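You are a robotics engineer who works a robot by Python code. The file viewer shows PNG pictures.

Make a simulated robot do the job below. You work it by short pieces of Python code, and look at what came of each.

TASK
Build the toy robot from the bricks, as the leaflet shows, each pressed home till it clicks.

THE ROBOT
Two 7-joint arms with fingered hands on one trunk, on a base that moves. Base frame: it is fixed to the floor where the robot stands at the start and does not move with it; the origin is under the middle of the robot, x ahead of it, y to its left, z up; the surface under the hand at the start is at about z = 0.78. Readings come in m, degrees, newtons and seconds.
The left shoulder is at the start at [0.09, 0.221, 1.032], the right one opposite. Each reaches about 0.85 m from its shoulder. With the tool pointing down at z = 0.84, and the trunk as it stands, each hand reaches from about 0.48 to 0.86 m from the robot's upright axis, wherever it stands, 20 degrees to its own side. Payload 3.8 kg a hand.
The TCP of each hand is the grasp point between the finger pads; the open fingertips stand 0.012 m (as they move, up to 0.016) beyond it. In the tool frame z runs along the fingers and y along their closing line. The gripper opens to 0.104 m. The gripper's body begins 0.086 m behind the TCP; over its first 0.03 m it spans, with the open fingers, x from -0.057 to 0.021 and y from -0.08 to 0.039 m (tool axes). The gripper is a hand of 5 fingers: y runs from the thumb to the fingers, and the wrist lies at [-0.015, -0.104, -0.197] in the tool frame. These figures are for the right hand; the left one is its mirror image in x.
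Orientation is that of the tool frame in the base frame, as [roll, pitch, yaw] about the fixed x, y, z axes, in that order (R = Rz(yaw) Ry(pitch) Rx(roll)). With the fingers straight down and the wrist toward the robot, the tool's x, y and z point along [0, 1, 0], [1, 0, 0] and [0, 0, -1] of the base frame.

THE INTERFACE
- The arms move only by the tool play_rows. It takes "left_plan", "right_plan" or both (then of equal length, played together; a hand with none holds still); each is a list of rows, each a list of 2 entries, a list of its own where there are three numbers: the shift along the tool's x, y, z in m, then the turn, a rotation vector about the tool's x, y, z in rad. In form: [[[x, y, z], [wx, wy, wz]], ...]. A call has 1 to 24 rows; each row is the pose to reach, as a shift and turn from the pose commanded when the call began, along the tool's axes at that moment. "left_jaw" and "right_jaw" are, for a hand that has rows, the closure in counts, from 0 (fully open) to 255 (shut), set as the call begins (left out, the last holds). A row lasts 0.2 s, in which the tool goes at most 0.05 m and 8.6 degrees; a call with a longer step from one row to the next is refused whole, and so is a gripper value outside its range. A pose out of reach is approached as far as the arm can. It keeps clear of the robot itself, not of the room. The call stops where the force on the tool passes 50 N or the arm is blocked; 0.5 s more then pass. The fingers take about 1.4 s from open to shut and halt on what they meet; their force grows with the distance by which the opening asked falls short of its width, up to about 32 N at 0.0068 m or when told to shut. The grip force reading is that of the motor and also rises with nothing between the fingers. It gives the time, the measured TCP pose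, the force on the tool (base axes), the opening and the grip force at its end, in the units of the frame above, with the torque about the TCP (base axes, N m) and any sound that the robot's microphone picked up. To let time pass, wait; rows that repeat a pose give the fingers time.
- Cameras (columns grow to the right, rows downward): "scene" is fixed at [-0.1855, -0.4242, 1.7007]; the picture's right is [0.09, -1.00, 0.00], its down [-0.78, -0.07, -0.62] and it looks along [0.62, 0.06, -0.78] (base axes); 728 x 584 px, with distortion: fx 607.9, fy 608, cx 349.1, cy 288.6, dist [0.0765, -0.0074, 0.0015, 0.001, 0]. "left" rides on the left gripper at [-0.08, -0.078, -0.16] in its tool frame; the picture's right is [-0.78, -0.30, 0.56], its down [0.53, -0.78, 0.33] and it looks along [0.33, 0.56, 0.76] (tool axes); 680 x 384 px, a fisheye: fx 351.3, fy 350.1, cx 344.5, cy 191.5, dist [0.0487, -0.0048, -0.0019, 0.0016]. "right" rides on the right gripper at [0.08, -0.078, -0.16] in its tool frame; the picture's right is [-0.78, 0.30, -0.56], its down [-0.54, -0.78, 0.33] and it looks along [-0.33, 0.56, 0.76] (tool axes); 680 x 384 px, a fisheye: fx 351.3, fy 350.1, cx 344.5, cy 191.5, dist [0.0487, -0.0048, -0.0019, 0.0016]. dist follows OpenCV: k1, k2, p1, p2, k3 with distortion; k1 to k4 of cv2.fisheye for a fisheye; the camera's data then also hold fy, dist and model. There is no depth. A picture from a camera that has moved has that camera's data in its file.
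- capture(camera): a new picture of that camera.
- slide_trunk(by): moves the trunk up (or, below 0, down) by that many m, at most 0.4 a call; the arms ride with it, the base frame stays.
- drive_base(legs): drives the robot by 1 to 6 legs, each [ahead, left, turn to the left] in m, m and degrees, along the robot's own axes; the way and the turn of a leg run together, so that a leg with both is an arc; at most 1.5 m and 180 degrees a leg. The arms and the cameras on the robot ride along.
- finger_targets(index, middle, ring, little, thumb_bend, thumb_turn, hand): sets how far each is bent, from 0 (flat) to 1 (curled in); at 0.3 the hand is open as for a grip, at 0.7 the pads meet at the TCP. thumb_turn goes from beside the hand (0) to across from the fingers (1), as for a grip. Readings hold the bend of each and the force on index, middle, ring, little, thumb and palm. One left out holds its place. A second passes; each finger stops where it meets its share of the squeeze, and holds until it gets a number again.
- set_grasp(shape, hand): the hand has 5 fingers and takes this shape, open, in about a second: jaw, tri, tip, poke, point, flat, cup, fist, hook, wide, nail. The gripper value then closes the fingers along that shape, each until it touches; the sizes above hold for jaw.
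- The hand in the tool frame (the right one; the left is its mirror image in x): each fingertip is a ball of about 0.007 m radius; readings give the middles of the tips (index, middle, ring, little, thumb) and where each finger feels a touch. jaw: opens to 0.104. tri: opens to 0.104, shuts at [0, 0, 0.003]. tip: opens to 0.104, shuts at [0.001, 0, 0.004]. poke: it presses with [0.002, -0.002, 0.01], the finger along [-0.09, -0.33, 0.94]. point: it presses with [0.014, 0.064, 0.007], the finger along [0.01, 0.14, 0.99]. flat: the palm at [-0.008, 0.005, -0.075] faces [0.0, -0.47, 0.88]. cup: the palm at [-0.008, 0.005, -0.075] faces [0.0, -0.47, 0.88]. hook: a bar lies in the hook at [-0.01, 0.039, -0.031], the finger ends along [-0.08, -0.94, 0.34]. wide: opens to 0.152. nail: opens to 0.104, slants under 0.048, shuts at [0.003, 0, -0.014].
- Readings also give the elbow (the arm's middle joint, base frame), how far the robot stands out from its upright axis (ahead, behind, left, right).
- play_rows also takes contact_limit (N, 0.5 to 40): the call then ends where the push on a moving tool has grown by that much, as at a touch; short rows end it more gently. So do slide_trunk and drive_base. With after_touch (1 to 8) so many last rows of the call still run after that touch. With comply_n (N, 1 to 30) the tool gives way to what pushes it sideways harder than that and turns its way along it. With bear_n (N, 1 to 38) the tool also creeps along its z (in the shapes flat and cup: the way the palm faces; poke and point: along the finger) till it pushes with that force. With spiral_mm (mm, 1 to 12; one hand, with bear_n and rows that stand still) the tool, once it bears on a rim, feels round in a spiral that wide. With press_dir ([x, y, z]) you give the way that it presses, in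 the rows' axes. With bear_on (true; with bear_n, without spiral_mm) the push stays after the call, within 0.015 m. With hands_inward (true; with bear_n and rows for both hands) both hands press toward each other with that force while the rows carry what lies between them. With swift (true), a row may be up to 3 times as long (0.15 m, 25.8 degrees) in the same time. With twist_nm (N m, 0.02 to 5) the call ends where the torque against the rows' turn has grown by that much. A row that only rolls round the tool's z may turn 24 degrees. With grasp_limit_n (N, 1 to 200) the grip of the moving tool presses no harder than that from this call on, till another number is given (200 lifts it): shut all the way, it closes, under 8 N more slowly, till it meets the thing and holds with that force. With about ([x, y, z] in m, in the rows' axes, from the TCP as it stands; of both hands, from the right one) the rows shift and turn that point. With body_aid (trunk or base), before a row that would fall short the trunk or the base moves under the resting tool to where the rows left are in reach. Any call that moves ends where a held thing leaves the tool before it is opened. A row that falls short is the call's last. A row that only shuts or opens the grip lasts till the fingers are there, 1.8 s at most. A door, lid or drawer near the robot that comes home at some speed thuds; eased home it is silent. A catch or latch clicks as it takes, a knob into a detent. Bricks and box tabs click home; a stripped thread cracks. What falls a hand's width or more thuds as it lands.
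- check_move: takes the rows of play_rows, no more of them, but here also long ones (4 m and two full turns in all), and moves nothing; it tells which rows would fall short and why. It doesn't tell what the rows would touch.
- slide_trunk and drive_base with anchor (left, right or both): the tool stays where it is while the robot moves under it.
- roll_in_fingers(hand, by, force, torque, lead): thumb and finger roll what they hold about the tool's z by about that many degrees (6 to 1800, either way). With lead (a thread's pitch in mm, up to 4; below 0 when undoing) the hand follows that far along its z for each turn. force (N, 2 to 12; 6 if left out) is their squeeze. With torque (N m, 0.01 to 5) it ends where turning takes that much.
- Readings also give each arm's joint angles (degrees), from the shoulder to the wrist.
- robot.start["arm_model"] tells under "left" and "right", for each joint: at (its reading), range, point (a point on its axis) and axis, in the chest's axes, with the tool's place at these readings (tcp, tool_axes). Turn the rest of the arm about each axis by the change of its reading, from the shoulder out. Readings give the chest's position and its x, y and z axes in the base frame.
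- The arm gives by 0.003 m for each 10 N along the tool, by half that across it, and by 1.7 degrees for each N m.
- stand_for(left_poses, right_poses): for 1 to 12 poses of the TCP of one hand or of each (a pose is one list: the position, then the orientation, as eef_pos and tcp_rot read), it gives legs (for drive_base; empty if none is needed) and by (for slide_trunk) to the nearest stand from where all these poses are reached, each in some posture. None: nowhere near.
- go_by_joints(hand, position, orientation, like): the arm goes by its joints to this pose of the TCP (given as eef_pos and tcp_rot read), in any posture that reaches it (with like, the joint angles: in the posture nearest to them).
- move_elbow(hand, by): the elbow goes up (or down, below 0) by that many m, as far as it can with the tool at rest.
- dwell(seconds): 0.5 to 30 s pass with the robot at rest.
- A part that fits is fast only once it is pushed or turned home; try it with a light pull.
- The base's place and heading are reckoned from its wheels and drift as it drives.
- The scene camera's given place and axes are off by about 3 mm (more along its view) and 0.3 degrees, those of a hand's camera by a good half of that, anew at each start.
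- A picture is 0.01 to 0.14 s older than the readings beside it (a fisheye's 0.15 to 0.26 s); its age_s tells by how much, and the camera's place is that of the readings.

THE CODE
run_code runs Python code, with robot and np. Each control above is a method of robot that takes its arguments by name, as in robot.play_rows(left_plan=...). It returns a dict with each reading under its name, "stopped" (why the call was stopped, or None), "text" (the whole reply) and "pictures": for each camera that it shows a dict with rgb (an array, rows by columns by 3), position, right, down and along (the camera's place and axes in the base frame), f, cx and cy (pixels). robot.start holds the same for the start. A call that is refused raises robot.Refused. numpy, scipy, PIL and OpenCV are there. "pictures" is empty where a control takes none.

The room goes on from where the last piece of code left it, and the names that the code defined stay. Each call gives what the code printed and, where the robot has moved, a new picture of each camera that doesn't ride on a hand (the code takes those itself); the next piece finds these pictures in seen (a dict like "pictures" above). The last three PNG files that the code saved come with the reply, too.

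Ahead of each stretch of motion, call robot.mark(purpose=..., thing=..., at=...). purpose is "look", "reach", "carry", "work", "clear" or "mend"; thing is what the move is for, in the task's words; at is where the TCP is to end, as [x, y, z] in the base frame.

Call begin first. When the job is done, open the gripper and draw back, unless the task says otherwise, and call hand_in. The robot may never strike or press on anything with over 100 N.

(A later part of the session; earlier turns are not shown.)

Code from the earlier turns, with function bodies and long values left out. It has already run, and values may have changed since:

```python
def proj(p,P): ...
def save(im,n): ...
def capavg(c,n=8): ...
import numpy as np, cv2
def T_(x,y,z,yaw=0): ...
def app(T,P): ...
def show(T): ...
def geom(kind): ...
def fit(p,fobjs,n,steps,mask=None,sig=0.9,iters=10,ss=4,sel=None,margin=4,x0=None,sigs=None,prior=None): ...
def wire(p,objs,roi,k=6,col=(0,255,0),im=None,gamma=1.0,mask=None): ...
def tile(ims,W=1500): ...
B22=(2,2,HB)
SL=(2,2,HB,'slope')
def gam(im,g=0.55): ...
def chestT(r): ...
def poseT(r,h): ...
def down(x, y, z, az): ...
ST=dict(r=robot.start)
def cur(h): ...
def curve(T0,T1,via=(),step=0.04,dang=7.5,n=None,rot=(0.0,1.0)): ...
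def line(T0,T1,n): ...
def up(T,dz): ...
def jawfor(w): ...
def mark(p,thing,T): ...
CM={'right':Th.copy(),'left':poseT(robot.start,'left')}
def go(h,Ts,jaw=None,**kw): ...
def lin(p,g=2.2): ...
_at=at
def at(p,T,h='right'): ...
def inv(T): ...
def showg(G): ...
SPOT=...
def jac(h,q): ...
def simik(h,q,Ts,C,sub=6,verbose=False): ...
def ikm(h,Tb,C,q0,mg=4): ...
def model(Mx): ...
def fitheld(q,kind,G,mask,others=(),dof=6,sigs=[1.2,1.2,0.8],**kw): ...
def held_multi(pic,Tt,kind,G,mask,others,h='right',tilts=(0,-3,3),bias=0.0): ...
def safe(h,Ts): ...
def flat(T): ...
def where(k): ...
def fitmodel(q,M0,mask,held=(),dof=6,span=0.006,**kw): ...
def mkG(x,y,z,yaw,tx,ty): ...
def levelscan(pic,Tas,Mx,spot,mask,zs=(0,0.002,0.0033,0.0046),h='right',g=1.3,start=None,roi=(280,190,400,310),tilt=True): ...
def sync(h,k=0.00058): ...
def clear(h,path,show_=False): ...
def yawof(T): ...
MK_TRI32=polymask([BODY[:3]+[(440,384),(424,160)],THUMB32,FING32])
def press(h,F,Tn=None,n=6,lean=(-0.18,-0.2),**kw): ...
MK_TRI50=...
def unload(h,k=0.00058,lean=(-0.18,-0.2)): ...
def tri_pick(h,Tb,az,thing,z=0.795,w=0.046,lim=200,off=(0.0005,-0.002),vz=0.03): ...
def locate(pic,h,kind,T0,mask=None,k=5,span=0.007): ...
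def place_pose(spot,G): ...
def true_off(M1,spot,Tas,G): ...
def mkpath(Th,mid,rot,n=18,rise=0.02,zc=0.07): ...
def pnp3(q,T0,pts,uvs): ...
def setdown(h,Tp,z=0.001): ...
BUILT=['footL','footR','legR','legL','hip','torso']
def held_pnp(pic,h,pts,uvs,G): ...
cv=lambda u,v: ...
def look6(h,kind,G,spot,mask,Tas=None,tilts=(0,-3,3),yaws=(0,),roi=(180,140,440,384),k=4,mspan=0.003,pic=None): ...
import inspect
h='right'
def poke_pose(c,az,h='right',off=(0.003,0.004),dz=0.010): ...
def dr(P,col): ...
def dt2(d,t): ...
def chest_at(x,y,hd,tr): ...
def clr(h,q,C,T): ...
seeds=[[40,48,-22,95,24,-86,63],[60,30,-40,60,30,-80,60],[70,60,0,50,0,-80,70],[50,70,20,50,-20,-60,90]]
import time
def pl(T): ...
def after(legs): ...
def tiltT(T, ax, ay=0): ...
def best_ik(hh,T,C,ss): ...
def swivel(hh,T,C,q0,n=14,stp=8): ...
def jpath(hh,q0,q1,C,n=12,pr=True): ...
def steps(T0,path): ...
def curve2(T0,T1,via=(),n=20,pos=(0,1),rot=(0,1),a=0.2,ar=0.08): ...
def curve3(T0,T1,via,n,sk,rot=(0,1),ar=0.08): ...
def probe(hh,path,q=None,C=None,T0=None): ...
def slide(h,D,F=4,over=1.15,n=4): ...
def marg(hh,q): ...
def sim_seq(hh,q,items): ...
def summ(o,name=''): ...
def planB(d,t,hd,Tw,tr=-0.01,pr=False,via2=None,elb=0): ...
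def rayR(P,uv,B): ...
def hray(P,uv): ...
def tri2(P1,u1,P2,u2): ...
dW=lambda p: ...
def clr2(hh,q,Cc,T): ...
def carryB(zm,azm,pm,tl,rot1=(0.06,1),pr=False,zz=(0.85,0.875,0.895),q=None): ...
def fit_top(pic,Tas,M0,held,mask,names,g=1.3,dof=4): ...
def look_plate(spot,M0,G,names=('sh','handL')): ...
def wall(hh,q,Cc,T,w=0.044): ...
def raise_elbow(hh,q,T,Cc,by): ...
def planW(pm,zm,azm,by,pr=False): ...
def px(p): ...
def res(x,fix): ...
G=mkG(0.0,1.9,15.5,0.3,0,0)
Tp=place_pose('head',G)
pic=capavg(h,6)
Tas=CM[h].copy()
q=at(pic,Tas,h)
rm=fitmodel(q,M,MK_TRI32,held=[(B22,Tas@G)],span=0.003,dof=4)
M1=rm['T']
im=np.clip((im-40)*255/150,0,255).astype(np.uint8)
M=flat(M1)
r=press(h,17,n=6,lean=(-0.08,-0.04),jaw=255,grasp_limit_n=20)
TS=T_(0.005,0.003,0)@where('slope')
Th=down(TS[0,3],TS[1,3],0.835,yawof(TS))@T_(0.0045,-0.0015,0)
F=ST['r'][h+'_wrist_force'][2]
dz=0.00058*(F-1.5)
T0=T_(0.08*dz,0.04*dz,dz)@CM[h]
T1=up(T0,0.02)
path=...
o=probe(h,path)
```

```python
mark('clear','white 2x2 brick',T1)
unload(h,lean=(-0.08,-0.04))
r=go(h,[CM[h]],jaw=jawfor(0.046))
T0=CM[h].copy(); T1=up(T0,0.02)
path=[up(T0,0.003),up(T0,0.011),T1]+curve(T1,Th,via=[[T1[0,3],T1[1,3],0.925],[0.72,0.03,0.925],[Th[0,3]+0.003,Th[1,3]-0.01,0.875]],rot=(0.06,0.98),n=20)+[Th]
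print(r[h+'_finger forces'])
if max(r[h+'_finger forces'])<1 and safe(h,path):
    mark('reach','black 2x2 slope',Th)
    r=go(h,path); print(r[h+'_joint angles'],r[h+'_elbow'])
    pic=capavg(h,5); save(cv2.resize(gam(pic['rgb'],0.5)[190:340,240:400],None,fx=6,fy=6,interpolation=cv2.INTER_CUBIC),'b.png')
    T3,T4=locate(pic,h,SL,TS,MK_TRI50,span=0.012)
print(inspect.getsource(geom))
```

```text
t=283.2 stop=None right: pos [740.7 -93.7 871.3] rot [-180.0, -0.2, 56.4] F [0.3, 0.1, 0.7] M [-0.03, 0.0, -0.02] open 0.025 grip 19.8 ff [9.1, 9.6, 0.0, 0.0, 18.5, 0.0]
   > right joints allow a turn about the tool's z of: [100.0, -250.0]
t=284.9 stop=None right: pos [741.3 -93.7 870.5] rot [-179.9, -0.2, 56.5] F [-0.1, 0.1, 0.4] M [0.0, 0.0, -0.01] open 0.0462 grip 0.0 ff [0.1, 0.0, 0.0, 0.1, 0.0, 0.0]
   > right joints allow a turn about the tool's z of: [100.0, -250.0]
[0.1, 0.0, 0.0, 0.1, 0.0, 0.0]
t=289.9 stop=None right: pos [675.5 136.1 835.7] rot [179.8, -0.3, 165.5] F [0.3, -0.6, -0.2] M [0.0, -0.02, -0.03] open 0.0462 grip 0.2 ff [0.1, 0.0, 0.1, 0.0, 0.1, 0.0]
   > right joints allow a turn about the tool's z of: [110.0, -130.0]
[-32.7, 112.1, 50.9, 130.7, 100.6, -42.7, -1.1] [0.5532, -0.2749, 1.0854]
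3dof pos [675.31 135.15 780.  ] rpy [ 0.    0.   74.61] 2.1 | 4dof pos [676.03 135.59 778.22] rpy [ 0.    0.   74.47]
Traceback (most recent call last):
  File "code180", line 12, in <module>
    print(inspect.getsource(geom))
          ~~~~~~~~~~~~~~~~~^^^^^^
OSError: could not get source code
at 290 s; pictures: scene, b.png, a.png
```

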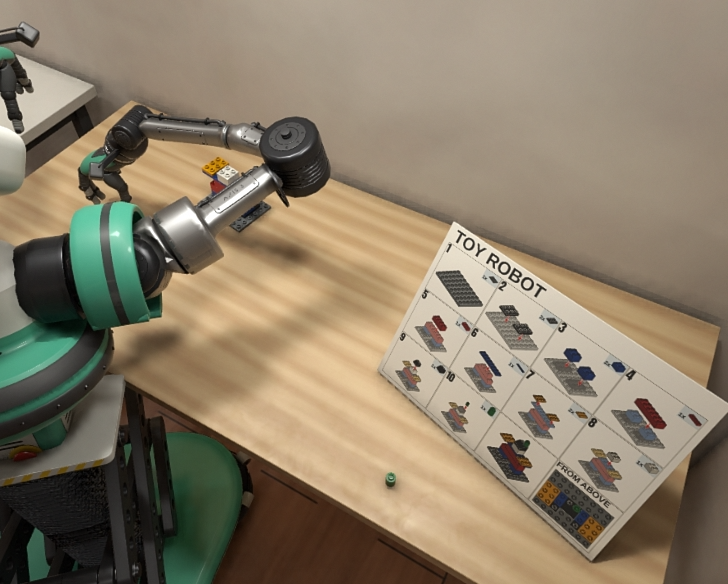

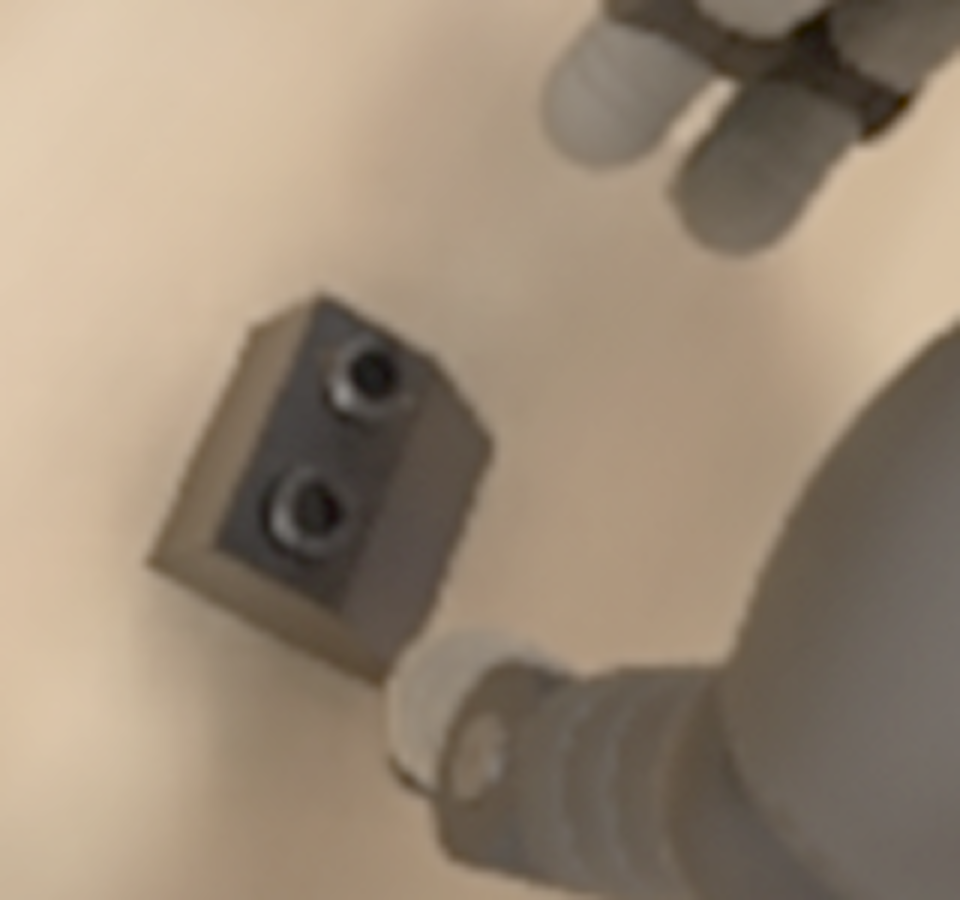

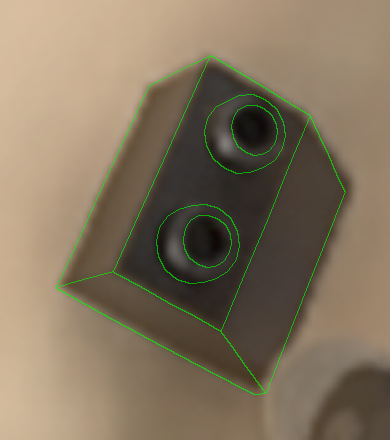

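```python
Tb=T_(0.6756,0.1353,0.78,74.55)
r=tri_pick(h,Tb,74.55,'black 2x2 slope',z=0.792,w=None,lim=14,off=(0.0042,-0.0015))
if r is not None:
    pic=capavg(h,4)
    G=T_(-0.0042,0.0012,0)@inv(down(0,0,0,0))@T_(0,0,-0.013,0); print(showg(G))
    G=held_multi(pic,CM[h],SL,G,MK_TRI32,[],tilts=(0,))
    q=at(pic,CM[h],h); save(wire(q,[(SL,CM[h]@G)],(280,190,400,310),8,gamma=0.5),'a.png')
```

```text
t=291.4 stop=None right: pos [671.  133.7 792.8] rot [179.9, -0.2, 165.0] F [1.0, -0.4, -0.2] M [0.01, 0.0, -0.01] open 0.0462 grip 0.0 ff [0.1, 0.0, 0.0, 0.0, 0.1, 0.1]
   > right joints allow a turn about the tool's z of: [130.0, -130.0]
t=293.3 stop=None right: pos [670.8 133.7 792.7] rot [179.9, -0.2, 165.0] F [-0.1, -0.5, -0.4] M [-0.01, -0.03, 0.01] open 0.0257 grip 13.7 ff [6.6, 7.0, 0.0, 0.0, 13.5, 0.0]
   > right joints allow a turn about the tool's z of: [130.0, -130.0]
[[0.009, 0.0138, 0.0039], [-0.0091, 0.0145, 0.0041], None, None, [0.0001, -0.0166, 0.0031]] [[0.008, 0.0193, 0.0037], [-0.0089, 0.0188, 0.004], [-0.0248, -0.0071, -0.0631], [-0.036, -0.0068, -0.0687], [-0.0004, -0.0219, 0.0036]]
in tool [-4.2  1.2 13. ] yaw -90.00 tilt about tool x 0.00, about tool y -0.00
  g1.3 in tool [-2.88 -1.   10.57] yaw -90.52 tilt about tool x 0.99, about tool y -1.39 0.302
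  g2.2 in tool [  5.51 -10.22  -7.88] yaw -91.13 tilt about tool x 2.43, about tool y 7.00 0.182
at 293 s; pictures: scene, a.png
```

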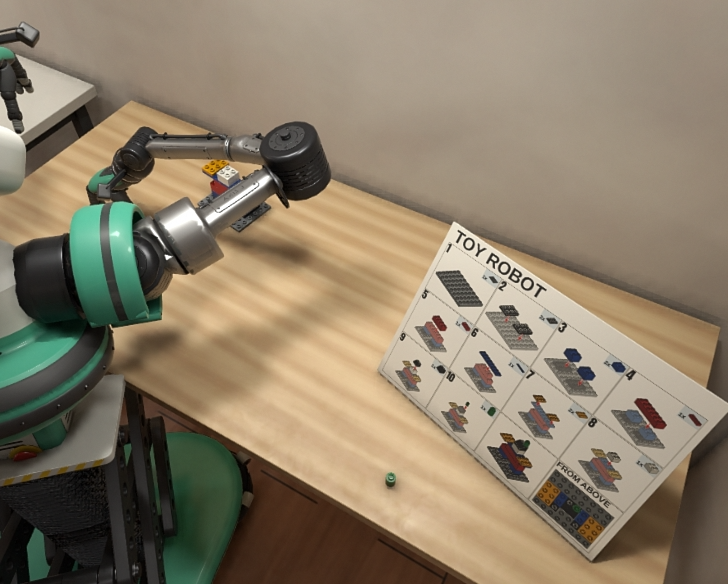

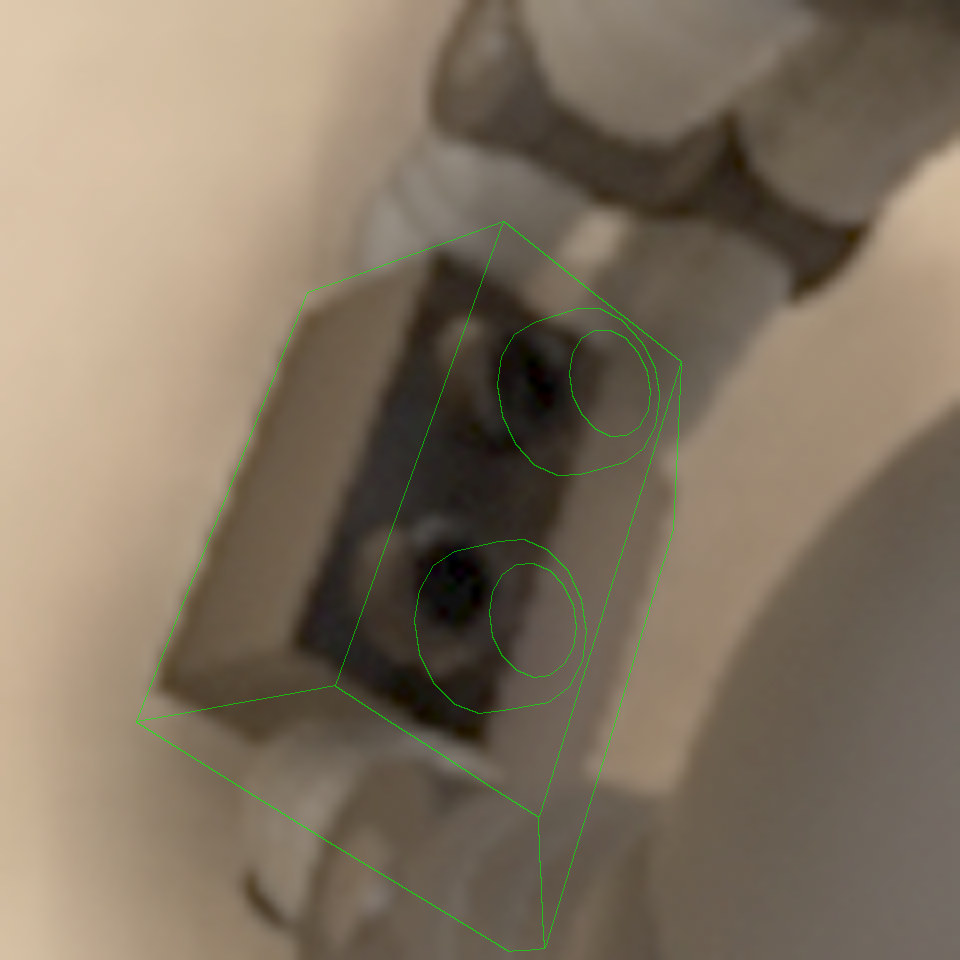

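```python
G=T_(-0.004,0.0003,0)@inv(down(0,0,0,0))@T_(0,0,-0.013,0)
M=T_(0.742,-0.0935,0.7793,56.4)
Tp=place_pose('visor',G); Tv=up(Tp,0.0105); print(show(Tv))
a=CM[h][:3,3]
path=curve(CM[h],Tv,via=[[a[0],a[1],0.86],[0.69,0.06,0.925],[Tv[0,3],Tv[1,3],0.945]],step=0.033)+[Tv]
o=probe(h,path); Cn=chestT(ST['r'])
for a_,T in list(zip(o,path)): print('     ',np.round(a_[0]),np.round((inv(M)@T@G)[:3,3]*1000))
mark('carry','black 2x2 slope',Tp)
if clear(h,path):
    r=go(h,path); print(r[h+'_joint angles'],r[h+'_elbow'],r[h+'_touch'])
    pic=capavg(h,6); Tas=CM[h].copy(); Tas[2,3]=cur(h)[2,3]; q=at(pic,Tas,h)
    rm=fitmodel(q,M,MK_TRI32,held=[(SL,Tas@G)],span=0.006,dof=4); M1=rm['T']; print(show(M1),rm['rms'])
    for g in (1.0,1.3):
        qq=lin(_at(pic,Tas,h),g); f=lambda x:[(SL,Tas@T_(x[0],x[1],0)@G@T_(0,0,0,np.degrees(x[2])))]+model(M1)
        rr=fit(qq,f,3,[2e-4,2e-4,0.012],mask=MK_TRI32,sel=[0],sigs=[1.5,1.2,1.2,.8],smin=10,margin=3); G2=inv(Tas)@rr['objs'][0][1]; print(g,showg(G2),round(rr['cost'],3))
        r6=fitheld(qq,SL,G2,MK_TRI32,others=model(M1)); print('   6dof',showg(r6['G']),round(r6['cost'],3))
    D=true_off(M1,'visor',Tas,G2)
    save(wire(q,model(M1)+[(SL,Tas@G2)],(200,160,420,384),5,gamma=0.55),'a.png')
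```

```text
pos [739.03 -91.29 898.1 ] rpy [180.    0.  146.4]
(np.float64(0.031), np.float64(1.7)) max j2 112.0 min j6 -80.0 [-20.  75.  59. 120. 102. -78. -19.] short 0.0
      [-37. 112.  48. 132.  92. -38.   4.] [153. 182.   6.]
      [-35. 111.  50. 132.  94. -41.   4.] [151. 180.  24.]
      [-31. 109.  51. 133.  97. -45.   4.] [146. 174.  52.]
      [-28. 105.  53. 133. 101. -51.   2.] [134. 162.  78.]
      [-25. 101.  54. 132. 104. -56.  -0.] [119. 143.  99.]
      [-22.  96.  56. 131. 105. -62.  -3.] [101. 122. 114.]
      [-21.  91.  57. 129. 106. -67.  -6.] [ 82. 100. 125.]
      [-19.  87.  58. 127. 107. -71.  -9.] [ 62.  76. 133.]
      [-19.  84.  59. 124. 106. -75. -12.] [ 43.  52. 138.]
      [-18.  81.  60. 121. 106. -78. -15.] [ 23.  28. 138.]
      [-19.  78.  60. 119. 104. -80. -18.] [  6.   7. 128.]
      [-20.  76.  59. 119. 102. -79. -19.] [  1.   0. 112.]
      [-20.  75.  59. 120. 102. -78. -19.] [  1.  -0. 106.]
      [-20.  75.  59. 120. 102. -78. -19.] [  1.  -0. 106.]
14 rows; leaflet 0.068 table 0.117 short 0.0 end q [-20.  75.  59. 120. 102. -78. -19.]
t=296.6 stop=None right: pos [739.  -91.6 899.2] rot [179.8, -0.2, 146.6] F [-0.2, 0.5, -0.3] M [0.02, -0.01, 0.02] open 0.0258 grip 14.0 ff [6.8, 6.9, 0.0, 0.0, 13.6, 0.0]
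   > right joints allow a turn about the tool's z of: [190.0, -160.0]
[-21.8, 75.2, 59.6, 119.5, 102.1, -77.6, -19.7] [0.434, -0.3413, 0.9729] [[0.0089, 0.013, 0.0033], [-0.0089, 0.0139, 0.0043], None, None, [-0.0004, -0.0172, 0.003]]
pos [743.49 -90.33 779.04] rpy [ 0.    0.   55.84] 7.976132035031704
1.0 in tool [-3.53  0.63 13.  ] yaw -89.52 tilt about tool x 0.00, about tool y -0.00 0.597
   6dof in tool [-4.43  1.79 13.11] yaw -88.52 tilt about tool x -2.04, about tool y -1.95 0.578
1.3 in tool [-3.53  0.52 13.  ] yaw -89.60 tilt about tool x 0.00, about tool y -0.00 0.451
   6dof in tool [-2.88 -0.29 10.12] yaw -89.66 tilt about tool x -0.98, about tool y -1.63 0.452
true offset pos [-3.25 -0.07 11.86] rpy [0.   0.   0.96]
at 297 s; pictures: scene, a.png
```

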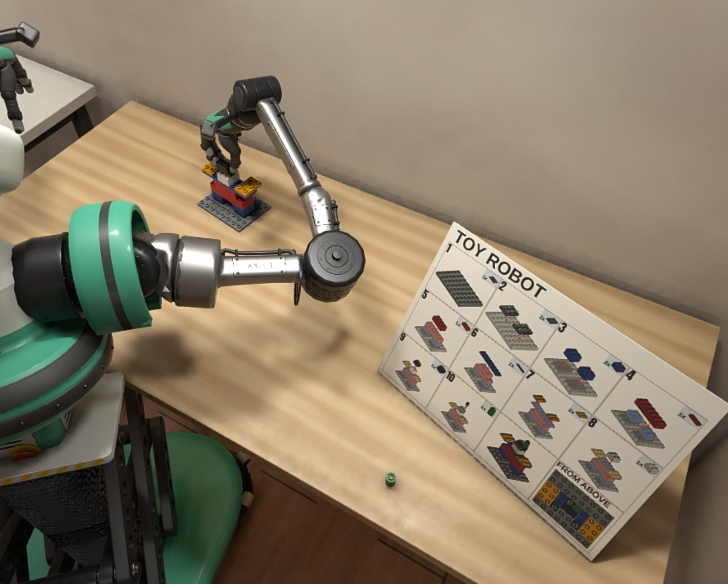

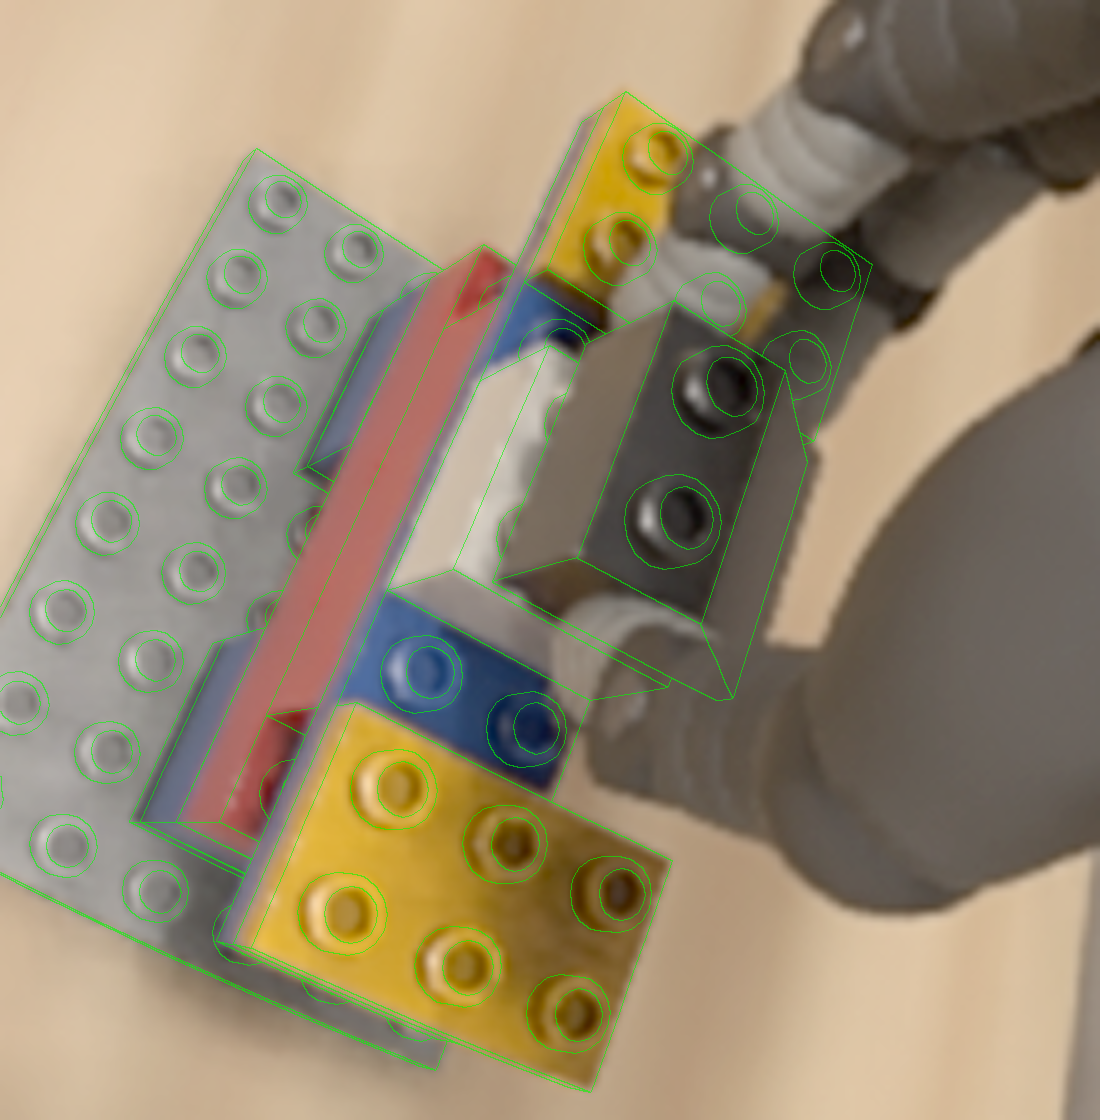

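```python
M=flat(M1); G=T_(0.0002,0,0)@G2
CM[h][2,3]=cur(h)[2,3]-0.0005
Tp=place_pose('visor',G); print(show(Tp))
path=line(CM[h],up(Tp,0.0075),2)+[up(Tp,0.0065),up(Tp,0.0045),up(Tp,0.0015),up(Tp,0.0015),up(Tp,0.0015)]
r=go(h,path,contact_limit=7)
if r['stopped']: CM[h]=Tp.copy(); sync(h)
print('above home by',round((r[h+'_eef_pos'][2]-Tp[2,3])*1000,1),r[h+'_touch'])
def look_sl():
    time.sleep(0.3); pic=capavg(h,6); Tas=CM[h].copy(); Tas[2,3]=cur(h)[2,3]; q=at(pic,Tas,h)
    rm=fitmodel(q,M,MK_TRI32,held=[(SL,Tas@G)],span=0.003,dof=4); M1=rm['T']; print(show(M1),rm['rms'])
    qq=lin(_at(pic,Tas,h),1.1); f=lambda x:[(SL,Tas@T_(x[0],x[1],0)@G@T_(0,0,0,np.degrees(x[2])))]+model(M1)
    rr=fit(qq,f,3,[2e-4,2e-4,0.012],mask=MK_TRI32,sel=[0],sigs=[1.5,1.2,1.2,.8],smin=10,margin=3); G2=inv(Tas)@rr['objs'][0][1]; print(showg(G2),round(rr['cost'],3))
    D=true_off(M1,'visor',Tas,G2)
    save(wire(q,model(M1)+[(SL,Tas@G2)],(260,200,390,330),8,gamma=0.55),'b.png')
    o=levelscan(pic,Tas,M1,'visor',MK_TRI32,zs=(0.002,0.0033,0.0046),start=Tas@G2,roi=(285,205,385,305),g=1.1)
    return pic,M1,G2,D
pic,M1,G2,D=look_sl()
```

```text
pos [740.99 -88.63 887.34] rpy [180.     0.   145.44]
t=298.2 stop=None right: pos [740.8 -89.5 892.1] rot [179.9, -0.1, 146.0] F [0.0, 0.2, 3.2] M [-0.02, 0.01, 0.01] open 0.0258 grip 14.1 ff [6.9, 6.5, 0.1, 0.0, 13.6, 0.0]
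   > right joints allow a turn about the tool's z of: [190.0, -160.0]
above home by 4.8 [[0.0098, 0.0145, 0.0043], [-0.0088, 0.0143, 0.0034], None, None, [0.0011, -0.0181, 0.0035]]
pos [744.39 -90.64 779.41] rpy [ 0.    0.   54.17] 7.4617292109105735
in tool [-3.39 -0.11 13.  ] yaw -91.44 tilt about tool x 0.00, about tool y -0.00 0.559
true offset pos [-0.9   0.83  4.39] rpy [ 0.    0.   -0.18]
pos [ 0.54 -0.21  2.  ] rpy [ 0.    0.   -0.06] cost 0.517
pos [-0.12  0.39  3.3 ] rpy [ 0.    0.   -0.16] cost 0.543
pos [-0.75  0.97  4.6 ] rpy [ 0.   0.  -0.1] cost 0.566
at 298 s; pictures: scene, b.png, a.png
```

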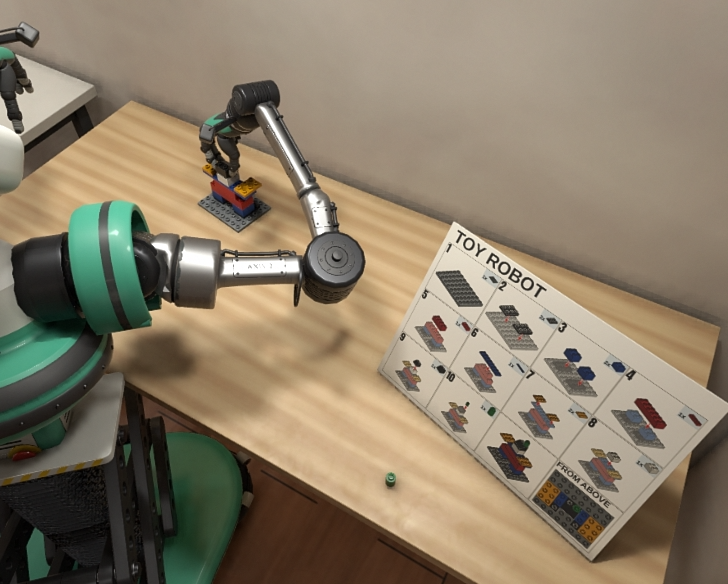

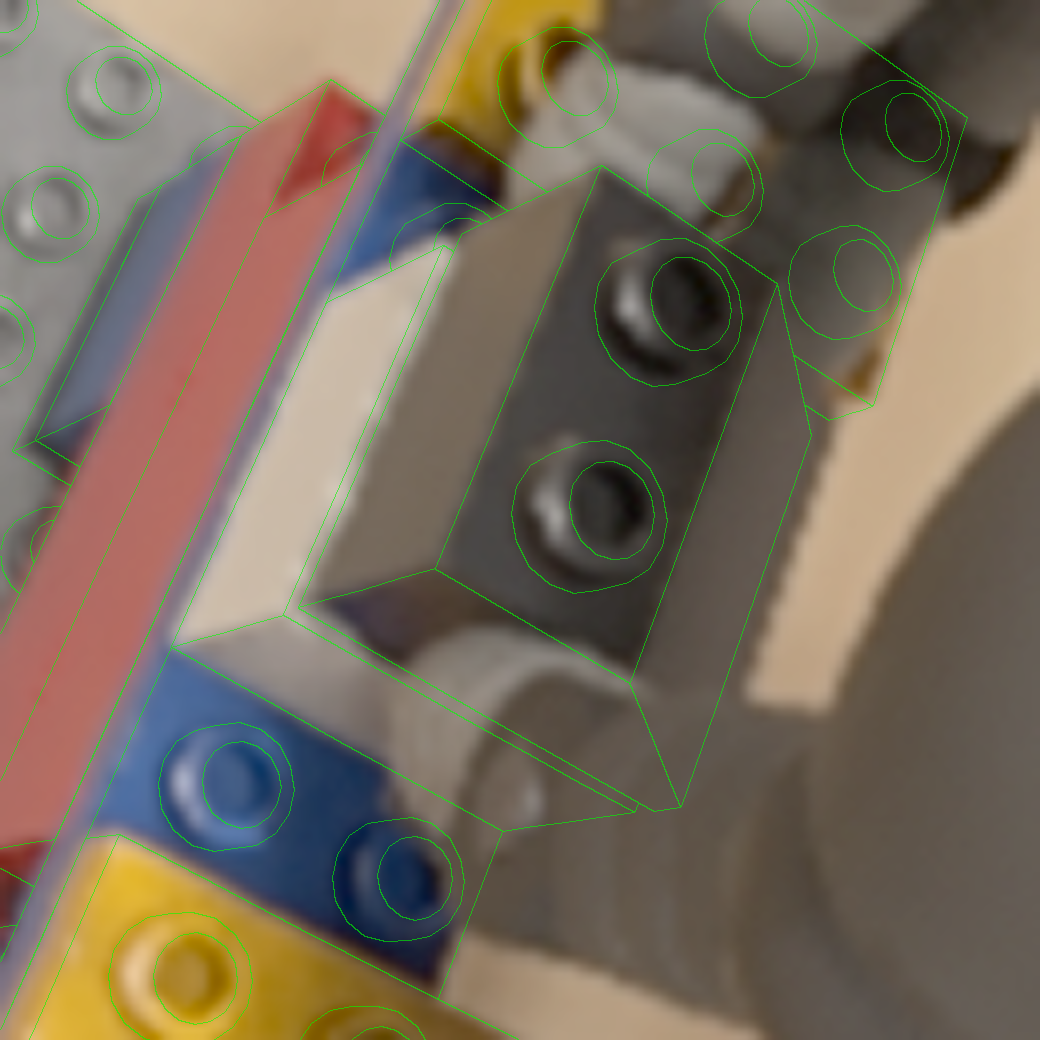

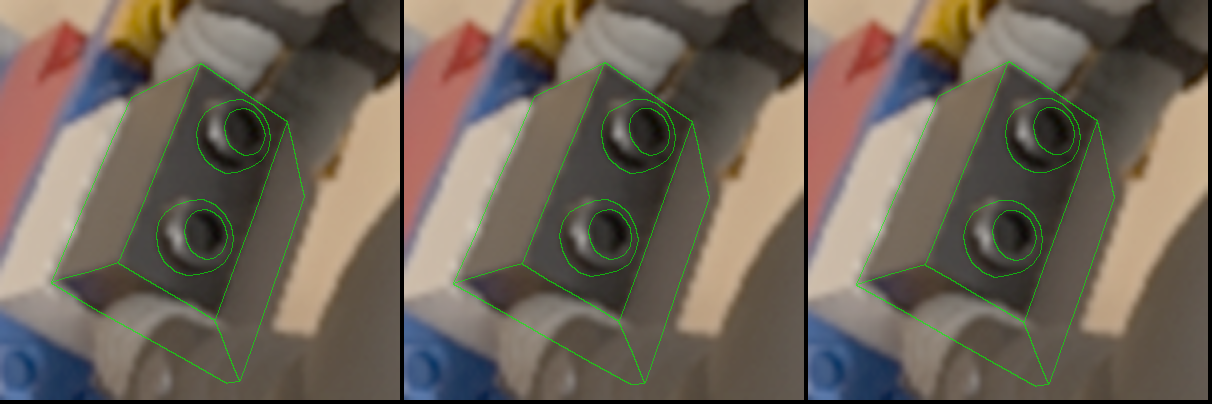

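```python
M=flat(M1); G=G2; sync(h)
mark('work','press the black 2x2 slope home',Tp)
r=press(h,17,n=6,lean=(-0.05,-0.05),jaw=255,grasp_limit_n=20)
print('above home by',round((r[h+'_eef_pos'][2]-Tp[2,3])*1000,1))
pic,M1,G2,D=look_sl()
```

```text
t=299.6 stop=None right: pos [738.9 -89.3 887.9] rot [179.6, 0.1, 145.8] F [-0.6, 0.2, 17.7] M [0.04, 0.05, -0.01] open 0.0252 grip 20.2 ff [10.3, 10.1, 0.0, 0.0, 20.4, 0.0]
   > right joints allow a turn about the tool's z of: [190.0, -160.0]
   > heard: click
   !! commanded pose uncertain
[[0.0087, 0.0137, 0.0045], [-0.0091, 0.0141, 0.0031], None, None, [-0.0003, -0.017, 0.0028]]
above home by 0.6
pos [743.74 -91.48 779.92] rpy [ 0.    0.   54.43] 8.381346472948836
in tool [-4.65  1.1  13.  ] yaw -90.84 tilt about tool x 0.00, about tool y -0.00 0.491
true offset pos [ 0.52 -0.3  -0.32] rpy [0.   0.   0.17]
pos [-0.52  0.71  2.  ] rpy [ 0.    0.   -0.03] cost 0.554
pos [-1.    1.28  3.3 ] rpy [0.   0.   0.06] cost 0.591
pos [-1.46  1.75  4.6 ] rpy [0.   0.   0.02] cost 0.632
at 300 s; pictures: scene, b.png, a.png
```

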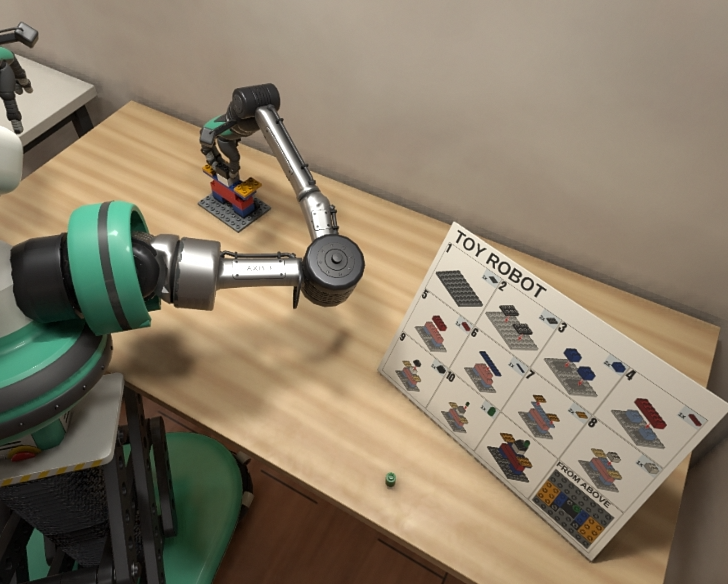

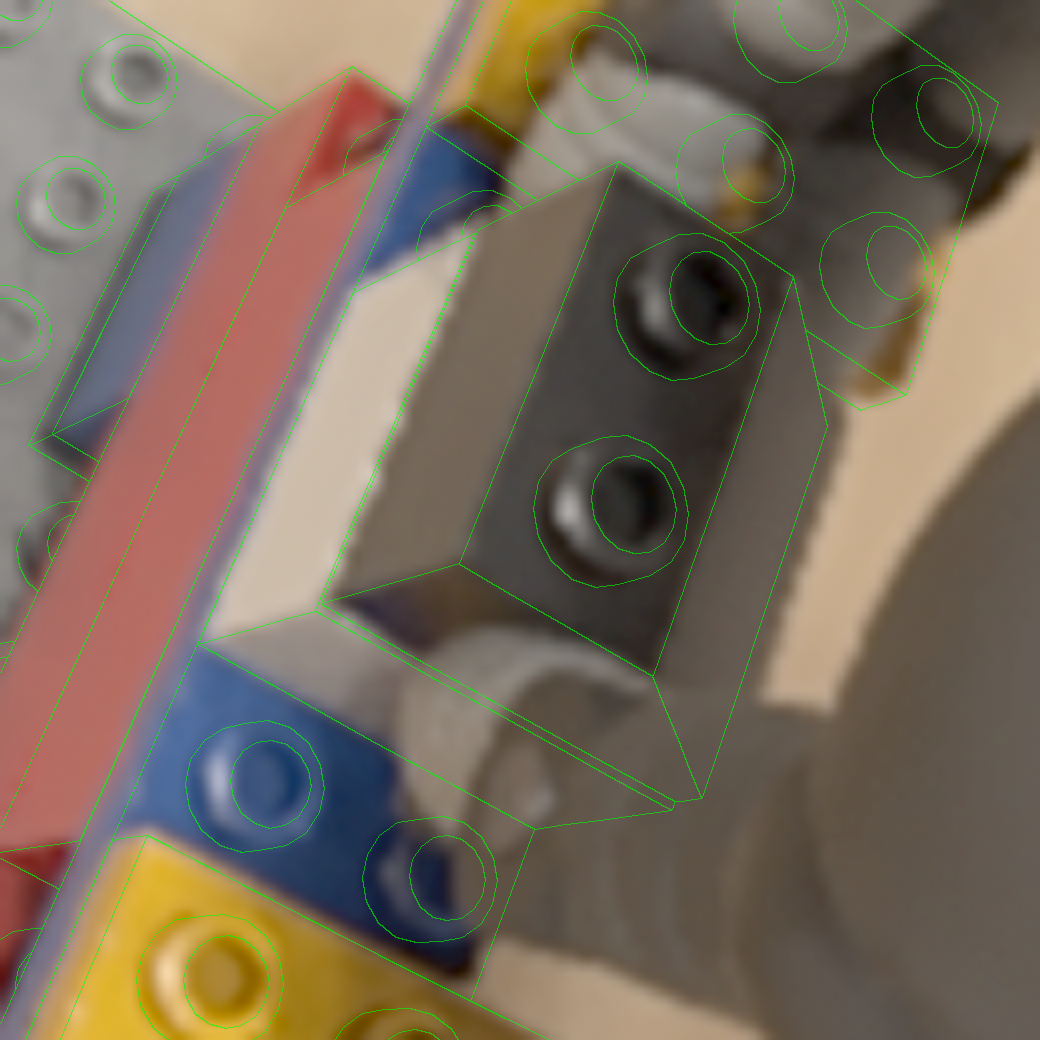

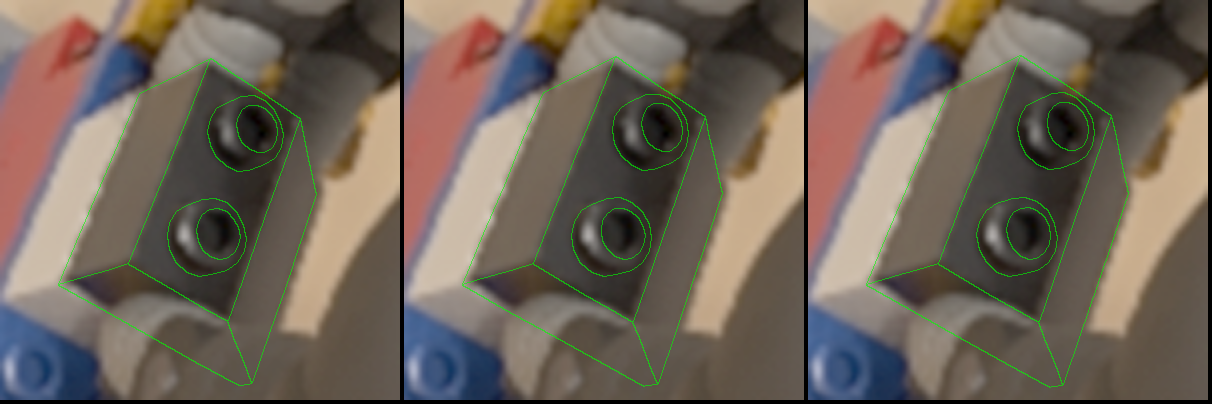

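```python
BUILT.append('visor'); M=flat(M1)
S=capavg('scene',16)
TLs=np.array([0.470,-0.518,1.049]); TRs=np.array([0.197,-0.833,1.049]); BLs=np.array([0.359,-0.423,0.78]); BRs=np.array([0.087,-0.737,0.78])
u,v=np.meshgrid(np.linspace(0.2,1.0,1500),np.linspace(0.38,1.0,870))
P=TLs+u[...,None]*(TRs-TLs)+v[...,None]*(BLs-TLs)
uv=proj(S,P.reshape(-1,3)).reshape(870,1500,2).astype(np.float32)
im=cv2.remap(S['f32'],uv[...,0],uv[...,1],cv2.INTER_LANCZOS4); save(gam(np.clip(im,0,255).astype(np.uint8),0.7),'a.png')
Cn=chestT(ST['r']); Pg=np.array([0.170,-0.456])
for az in (-150,-120,-90,-60,-30):
    T=down(Pg[0],Pg[1],0.7965,az); seen_=[]
    for s in seeds+[[-40,25,54,130,17,-95,70],[-50,100,60,100,60,-60,60],[-60,60,0,100,0,-90,70],[120,120,-120,100,60,-60,60]]:
        qq,e=ikm(h,T,Cn,s,mg=2)
        if e<2 and not any(np.abs(qq-a).max()<15 for a in seen_):
            seen_.append(qq); a=clr(h,qq,Cn,T); print(az,np.round(qq),'leaf %.3f table %.3f'%a[:2],np.round(a[2],2))
```

```text
-150 [-64. -13.  91. 123.  45. -98.  94.] leaf 0.076 table 0.149 [ 0.08 -0.11  0.98]
-150 [  11.   19.  129.  123.  -31. -108.   21.] leaf 0.076 table -0.070 [ 0.35 -0.19  0.76]
-150 [  -0.  135. -126.  123.   76.   10.  161.] leaf 0.076 table 0.149 [ 0.47 -0.26  1.21]
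-120 [-46. -21. 105. 126.  42. -86.  53.] leaf 0.108 table 0.120 [ 0.09 -0.06  0.9 ]
-120 [  -6.    1.  131.  126.   11. -105.   16.] leaf 0.108 table -0.070 [ 0.24 -0.13  0.76]
-90 [-33. -20. 119. 121.  55. -82.  10.] leaf 0.113 table 0.082 [ 0.12 -0.06  0.85]
-90 [-13.  -4. 136. 121.  39. -99.  -5.] leaf 0.113 table -0.031 [ 0.2  -0.11  0.78]
-60 [-43. -21. 115. 110.  81. -76. -23.] leaf 0.110 table 0.111 [ 0.1  -0.06  0.89]
-60 [ -17.   -2.  139.  110.   57. -103.  -33.] leaf 0.110 table -0.023 [ 0.19 -0.13  0.79]
-30 [-64. -18.  95.  96. 113. -72. -59.] leaf 0.104 table 0.150 [ 0.07 -0.09  0.98]
-30 [ -24.    3.  139.   96.   70. -112.  -58.] leaf 0.104 table -0.009 [ 0.17 -0.16  0.82]
at 300 s; pictures: a.png
```

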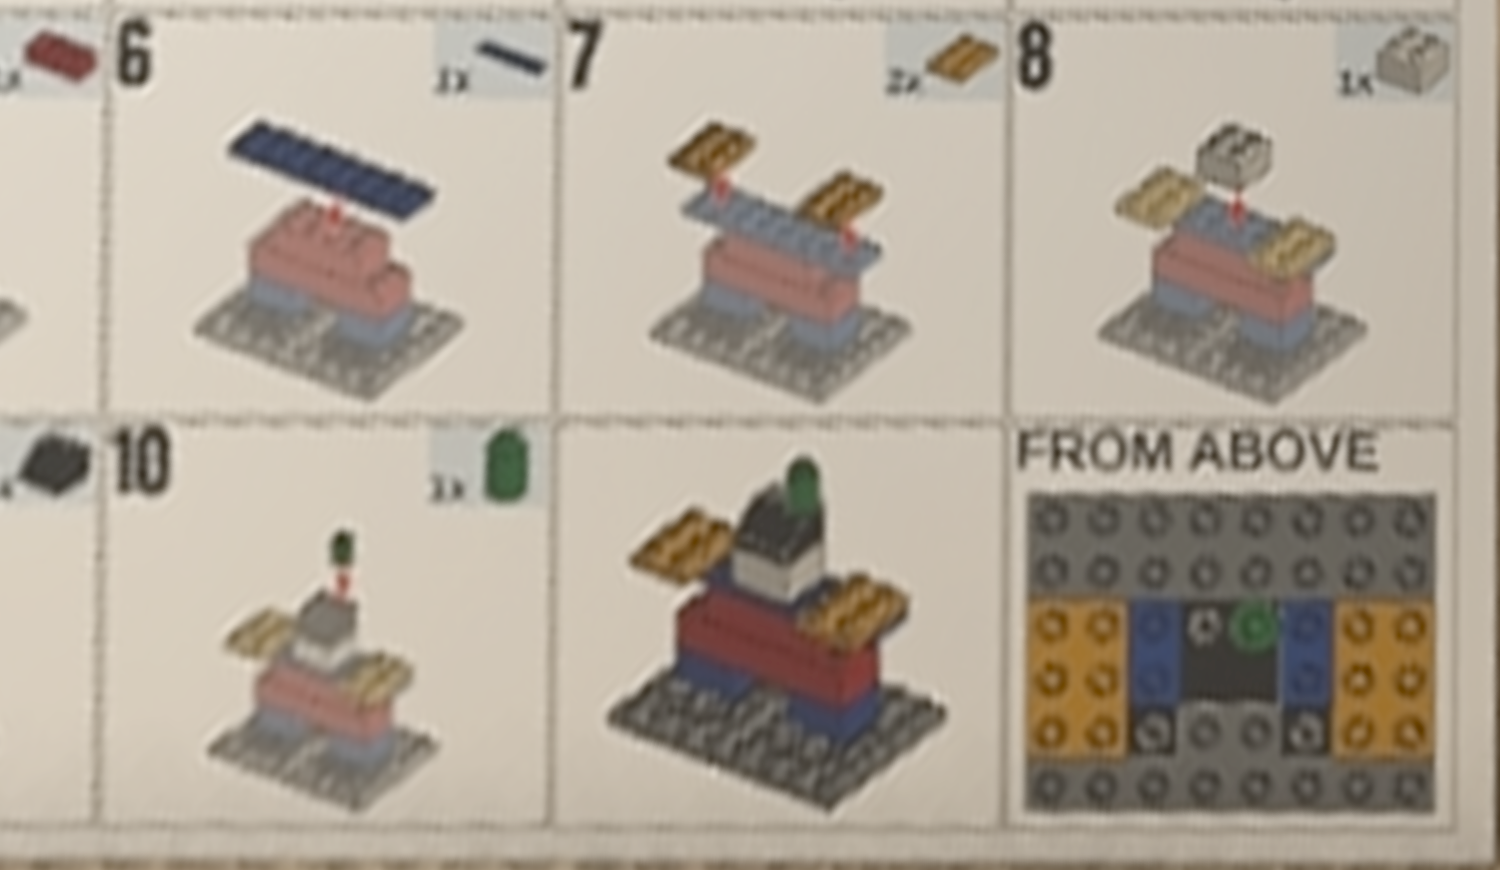

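```python
rr_=ST['r']; x0,y0,hd0=rr_['robot x, y, heading']; B0=T_(x0,y0,0,hd0); q0=rr_[h+'_joint angles']; C0=chestT(rr_)
TL0=poseT(rr_,'left'); PL=app(C0,jac('left',np.array(rr_['left_joint angles']))[2])
def left_pts(Bn):
    X=Bn@inv(B0); T=X@TL0
    pts=[(app(T,[0.01,0.058,0]),0.025),(app(T,[0.04,0.058,-0.02]),0.02),(app(T,[0,-0.06,0]),0.015),(app(T,[0.015,0.03,-0.06]),0.045),(app(T,[0.015,-0.04,-0.11]),0.05),(app(T,[-0.08,-0.078,-0.165]),0.03),(app(X,PL[5]),0.055)]
    return pts
def right_pts(q,Cc,T):
    P=app(Cc,jac(h,q)[2]); E_,W_=P[3],P[5]
    return [(E_+(W_-E_)*t,0.035) for t in np.linspace(0,1,6)]+[(W_,0.055),(app(T,[-0.015,-0.05,-0.13]),0.05),(app(T,[-0.015,0.01,-0.07]),0.05),(app(T,[0.08,-0.078,-0.165]),0.03)]
def hands(q,Cc,T,Bn): return min(np.linalg.norm(a-b)-ra-rb for a,ra in right_pts(q,Cc,T) for b,rb in left_pts(Bn))
Tup=down(0.735,-0.10,0.93,50)
def planG(d,t,hd,azg,azp,pr=False,Tup=Tup):
    Bn=T_(*dt2(d,t),0,hd); X=Bn@inv(B0); Cn=X@C0
    q1=simik(h,q0,line(CM[h],Tup,3),C0,sub=3)[-1][0]; Ts=X@Tup
    Tg=down(Pg[0],Pg[1],0.7965,azg); Th=up(Tg,0.04)
    p2=curve(Ts,Th,via=[[0.42,-0.30,0.91],[0.25,-0.42,0.885]],rot=(0,0.97))
    c=app(M@SPOT['ant'],[0,0,0.027]); Tv=down(*c,azp)
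    p4=curve(Tg,Tv,via=[[Pg[0]+0.005,Pg[1]+0.005,0.86],[0.42,-0.32,0.91],[c[0]-0.05,c[1]-0.03,0.96],[c[0],c[1],0.95]])
    P=p2+line(Th,Tg,2)+p4; o=simik(h,q1,P,Cn,sub=2); a=[clr(h,x[0],Cn,T) for x,T in zip(o,P)]
    hh=min(hands(x[0],Cn,T,Bn) for x,T in zip(o,P)); mg=min(marg(h,x[0]) for x in o)
    print(d,t,hd,azg,azp,'| rows',len(p2),len(p4),'leaf %.3f table %.3f hands %.3f short %.1f margin %.0f'%(min(x[0] for x in a),min(x[1] for x in a),hh,max(x[1] for x in o),mg),np.round(o[len(p2)+1][0]),np.round(o[-1][0]))
    return p2,p4
for d,t,hd in [(0.0,0.12,5),(0.02,0.08,10),(0.03,0.10,0),(0.0,0.05,8)]:
    for azg,azp in [(-50,10),(-80,-10)]: planG(d,t,hd,azg,azp)
```

```text
0.0 0.12 5 -50 10 | rows 15 24 leaf 0.094 table 0.046 hands 0.092 short 11.7 margin 1 [-22.   0. 102. 135.  59. -93.  -7.] [-42. 130.  64.  87.  90. -57.  34.]
0.0 0.12 5 -80 -10 | rows 21 24 leaf 0.098 table 0.049 hands 0.085 short 32.6 margin 0 [-28.  -1.  93. 143.  39. -94.  28.] [-45. 132.  68.  89.  77. -68.  59.]
0.02 0.08 10 -50 10 | rows 16 24 leaf 0.091 table 0.019 hands 0.093 short 46.5 margin 0 [-18. -10. 111. 141.  61. -95. -11.] [-50. 124.  76.  93.  80. -65.  40.]
0.02 0.08 10 -80 -10 | rows 22 24 leaf 0.095 table 0.025 hands 0.080 short 68.3 margin 0 [-25.  -9. 101. 144.  42. -93.  23.] [-55. 128.  82.  93.  69. -78.  63.]
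0.03 0.1 0 -50 10 | rows 15 24 leaf 0.085 table 0.049 hands 0.017 short 43.9 margin 0 [-24.  -4.  98. 143.  61. -91.  -5.] [-52. 137.  78.  87.  83. -62.  38.]
0.03 0.1 0 -80 -10 | rows 20 24 leaf 0.088 table 0.052 hands 0.013 short 65.6 margin 0 [-31.   1.  89. 144.  41. -92.  30.] [-53. 141.  80.  88.  73. -74.  62.]
0.0 0.05 8 -50 10 | rows 16 24 leaf 0.089 table 0.036 hands 0.077 short 53.3 margin 0 [-24.  -8. 101. 144.  59. -91.  -2.] [-54. 135.  78.  81.  82. -63.  37.]
0.0 0.05 8 -80 -10 | rows 21 24 leaf 0.092 table 0.041 hands 0.070 short 77.8 margin 1 [-30.  -1.  91. 143.  38. -93.  33.] [-58. 138.  84.  81.  69. -76.  60.]
at 300 s; pictures: none, as the robot has not moved
```

```python
def planG(d,t,hd,azg,azp,pr=False,Tup=Tup):
    Bn=T_(*dt2(d,t),0,hd); X=Bn@inv(B0); Cn=X@C0
    q1=simik(h,q0,line(CM[h],Tup,3),C0,sub=3)[-1][0]; Ts=X@Tup
    Tg=down(Pg[0],Pg[1],0.7965,azg); Th=up(Tg,0.04)
    p2=curve(Ts,Th,via=[[0.48,-0.31,0.90],[0.25,-0.42,0.87]],rot=(0,0.97))
    c=app(M@SPOT['ant'],[0,0,0.027]); Tv=down(*c,azp)
    p4=curve(Tg,Tv,via=[[Pg[0]+0.005,Pg[1]+0.005,0.85],[0.45,-0.35,0.89],[c[0]-0.05,c[1]-0.04,0.955],[c[0],c[1],0.95]],step=0.042)
    P=p2+line(Th,Tg,2)+p4; o=simik(h,q1,P,Cn,sub=2); a=[clr(h,x[0],Cn,T) for x,T in zip(o,P)]
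    hh=min(hands(x[0],Cn,T,Bn) for x,T in zip(o,P)); mg=min(marg(h,x[0]) for x in o)
    print(d,t,hd,azg,azp,'| rows',len(p2),len(p4),'leaf %.3f table %.3f hands %.3f short %.1f margin %.0f'%(min(x[0] for x in a),min(x[1] for x in a),hh,max(x[1] for x in o),mg),np.round(o[len(p2)+1][0]),np.round(o[-1][0]))
    if pr:
        for x,T,aa in list(zip(o,P,a))[1::2]: print('    ',np.round(x[0]),np.round(T[:3,3],2),round(aa[0],3),round(aa[1],3),np.round(aa[2],2))
    return p2,p4
for d,t,hd in [(0.0,0.19,0),(0.0,0.19,10),(0.0,0.23,-5),(-0.03,0.18,0),(0.03,0.23,0)]:
    for azg,azp in [(-55,0),(-80,-20)]: planG(d,t,hd,azg,azp)
```

```text
0.0 0.19 0 -55 0 | rows 15 22 leaf 0.070 table 0.067 hands 0.088 short 0.0 margin 9 [-26.  10.  97. 125.  57. -89.  -4.] [-38. 129.  58.  91.  88. -57.  42.]
0.0 0.19 0 -80 -20 | rows 20 22 leaf 0.076 table 0.070 hands 0.084 short 0.0 margin 5 [-29.  10.  91. 131.  41. -91.  26.] [-38. 134.  59.  91.  80. -68.  66.]
0.0 0.19 10 -55 0 | rows 18 22 leaf 0.070 table 0.031 hands 0.158 short 0.0 margin 10 [-24.   5. 110. 118.  57. -91. -12.] [-31. 111.  56. 100.  81. -64.  42.]
0.0 0.19 10 -80 -20 | rows 22 22 leaf 0.076 table 0.033 hands 0.150 short 0.0 margin 5 [-25.   3. 104. 126.  42. -91.  16.] [-32. 116.  56. 101.  74. -74.  66.]
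0.0 0.23 -5 -55 0 | rows 15 22 leaf 0.070 table 0.090 hands 0.075 short 0.0 margin 15 [-27.  18.  92. 118.  58. -86.  -4.] [-39. 132.  59.  89.  91. -55.  37.]
0.0 0.23 -5 -80 -20 | rows 19 22 leaf 0.076 table 0.092 hands 0.069 short 0.0 margin 11 [-30.  19.  87. 125.  42. -88.  26.] [-39. 136.  60.  90.  81. -65.  62.]
-0.03 0.18 0 -55 0 | rows 15 22 leaf 0.070 table 0.086 hands 0.105 short 0.0 margin 12 [-27.  14.  92. 125.  55. -87.   2.] [-41. 134.  59.  82.  91. -56.  37.]
-0.03 0.18 0 -80 -20 | rows 20 22 leaf 0.076 table 0.088 hands 0.107 short 0.0 margin 8 [-30.  15.  87. 131.  39. -91.  32.] [-41. 138.  60.  82.  82. -66.  62.]
0.03 0.23 0 -55 0 | rows 16 22 leaf 0.070 table 0.051 hands 0.100 short 0.0 margin 10 [-25.  12. 102. 117.  59. -90. -12.] [-33. 120.  57. 102.  85. -60.  42.]
0.03 0.23 0 -80 -20 | rows 20 22 leaf 0.076 table 0.052 hands 0.085 short 0.0 margin 6 [-27.  10.  97. 124.  44. -89.  17.] [-34. 124.  58. 103.  77. -70.  67.]
at 300 s; pictures: none, as the robot has not moved
```

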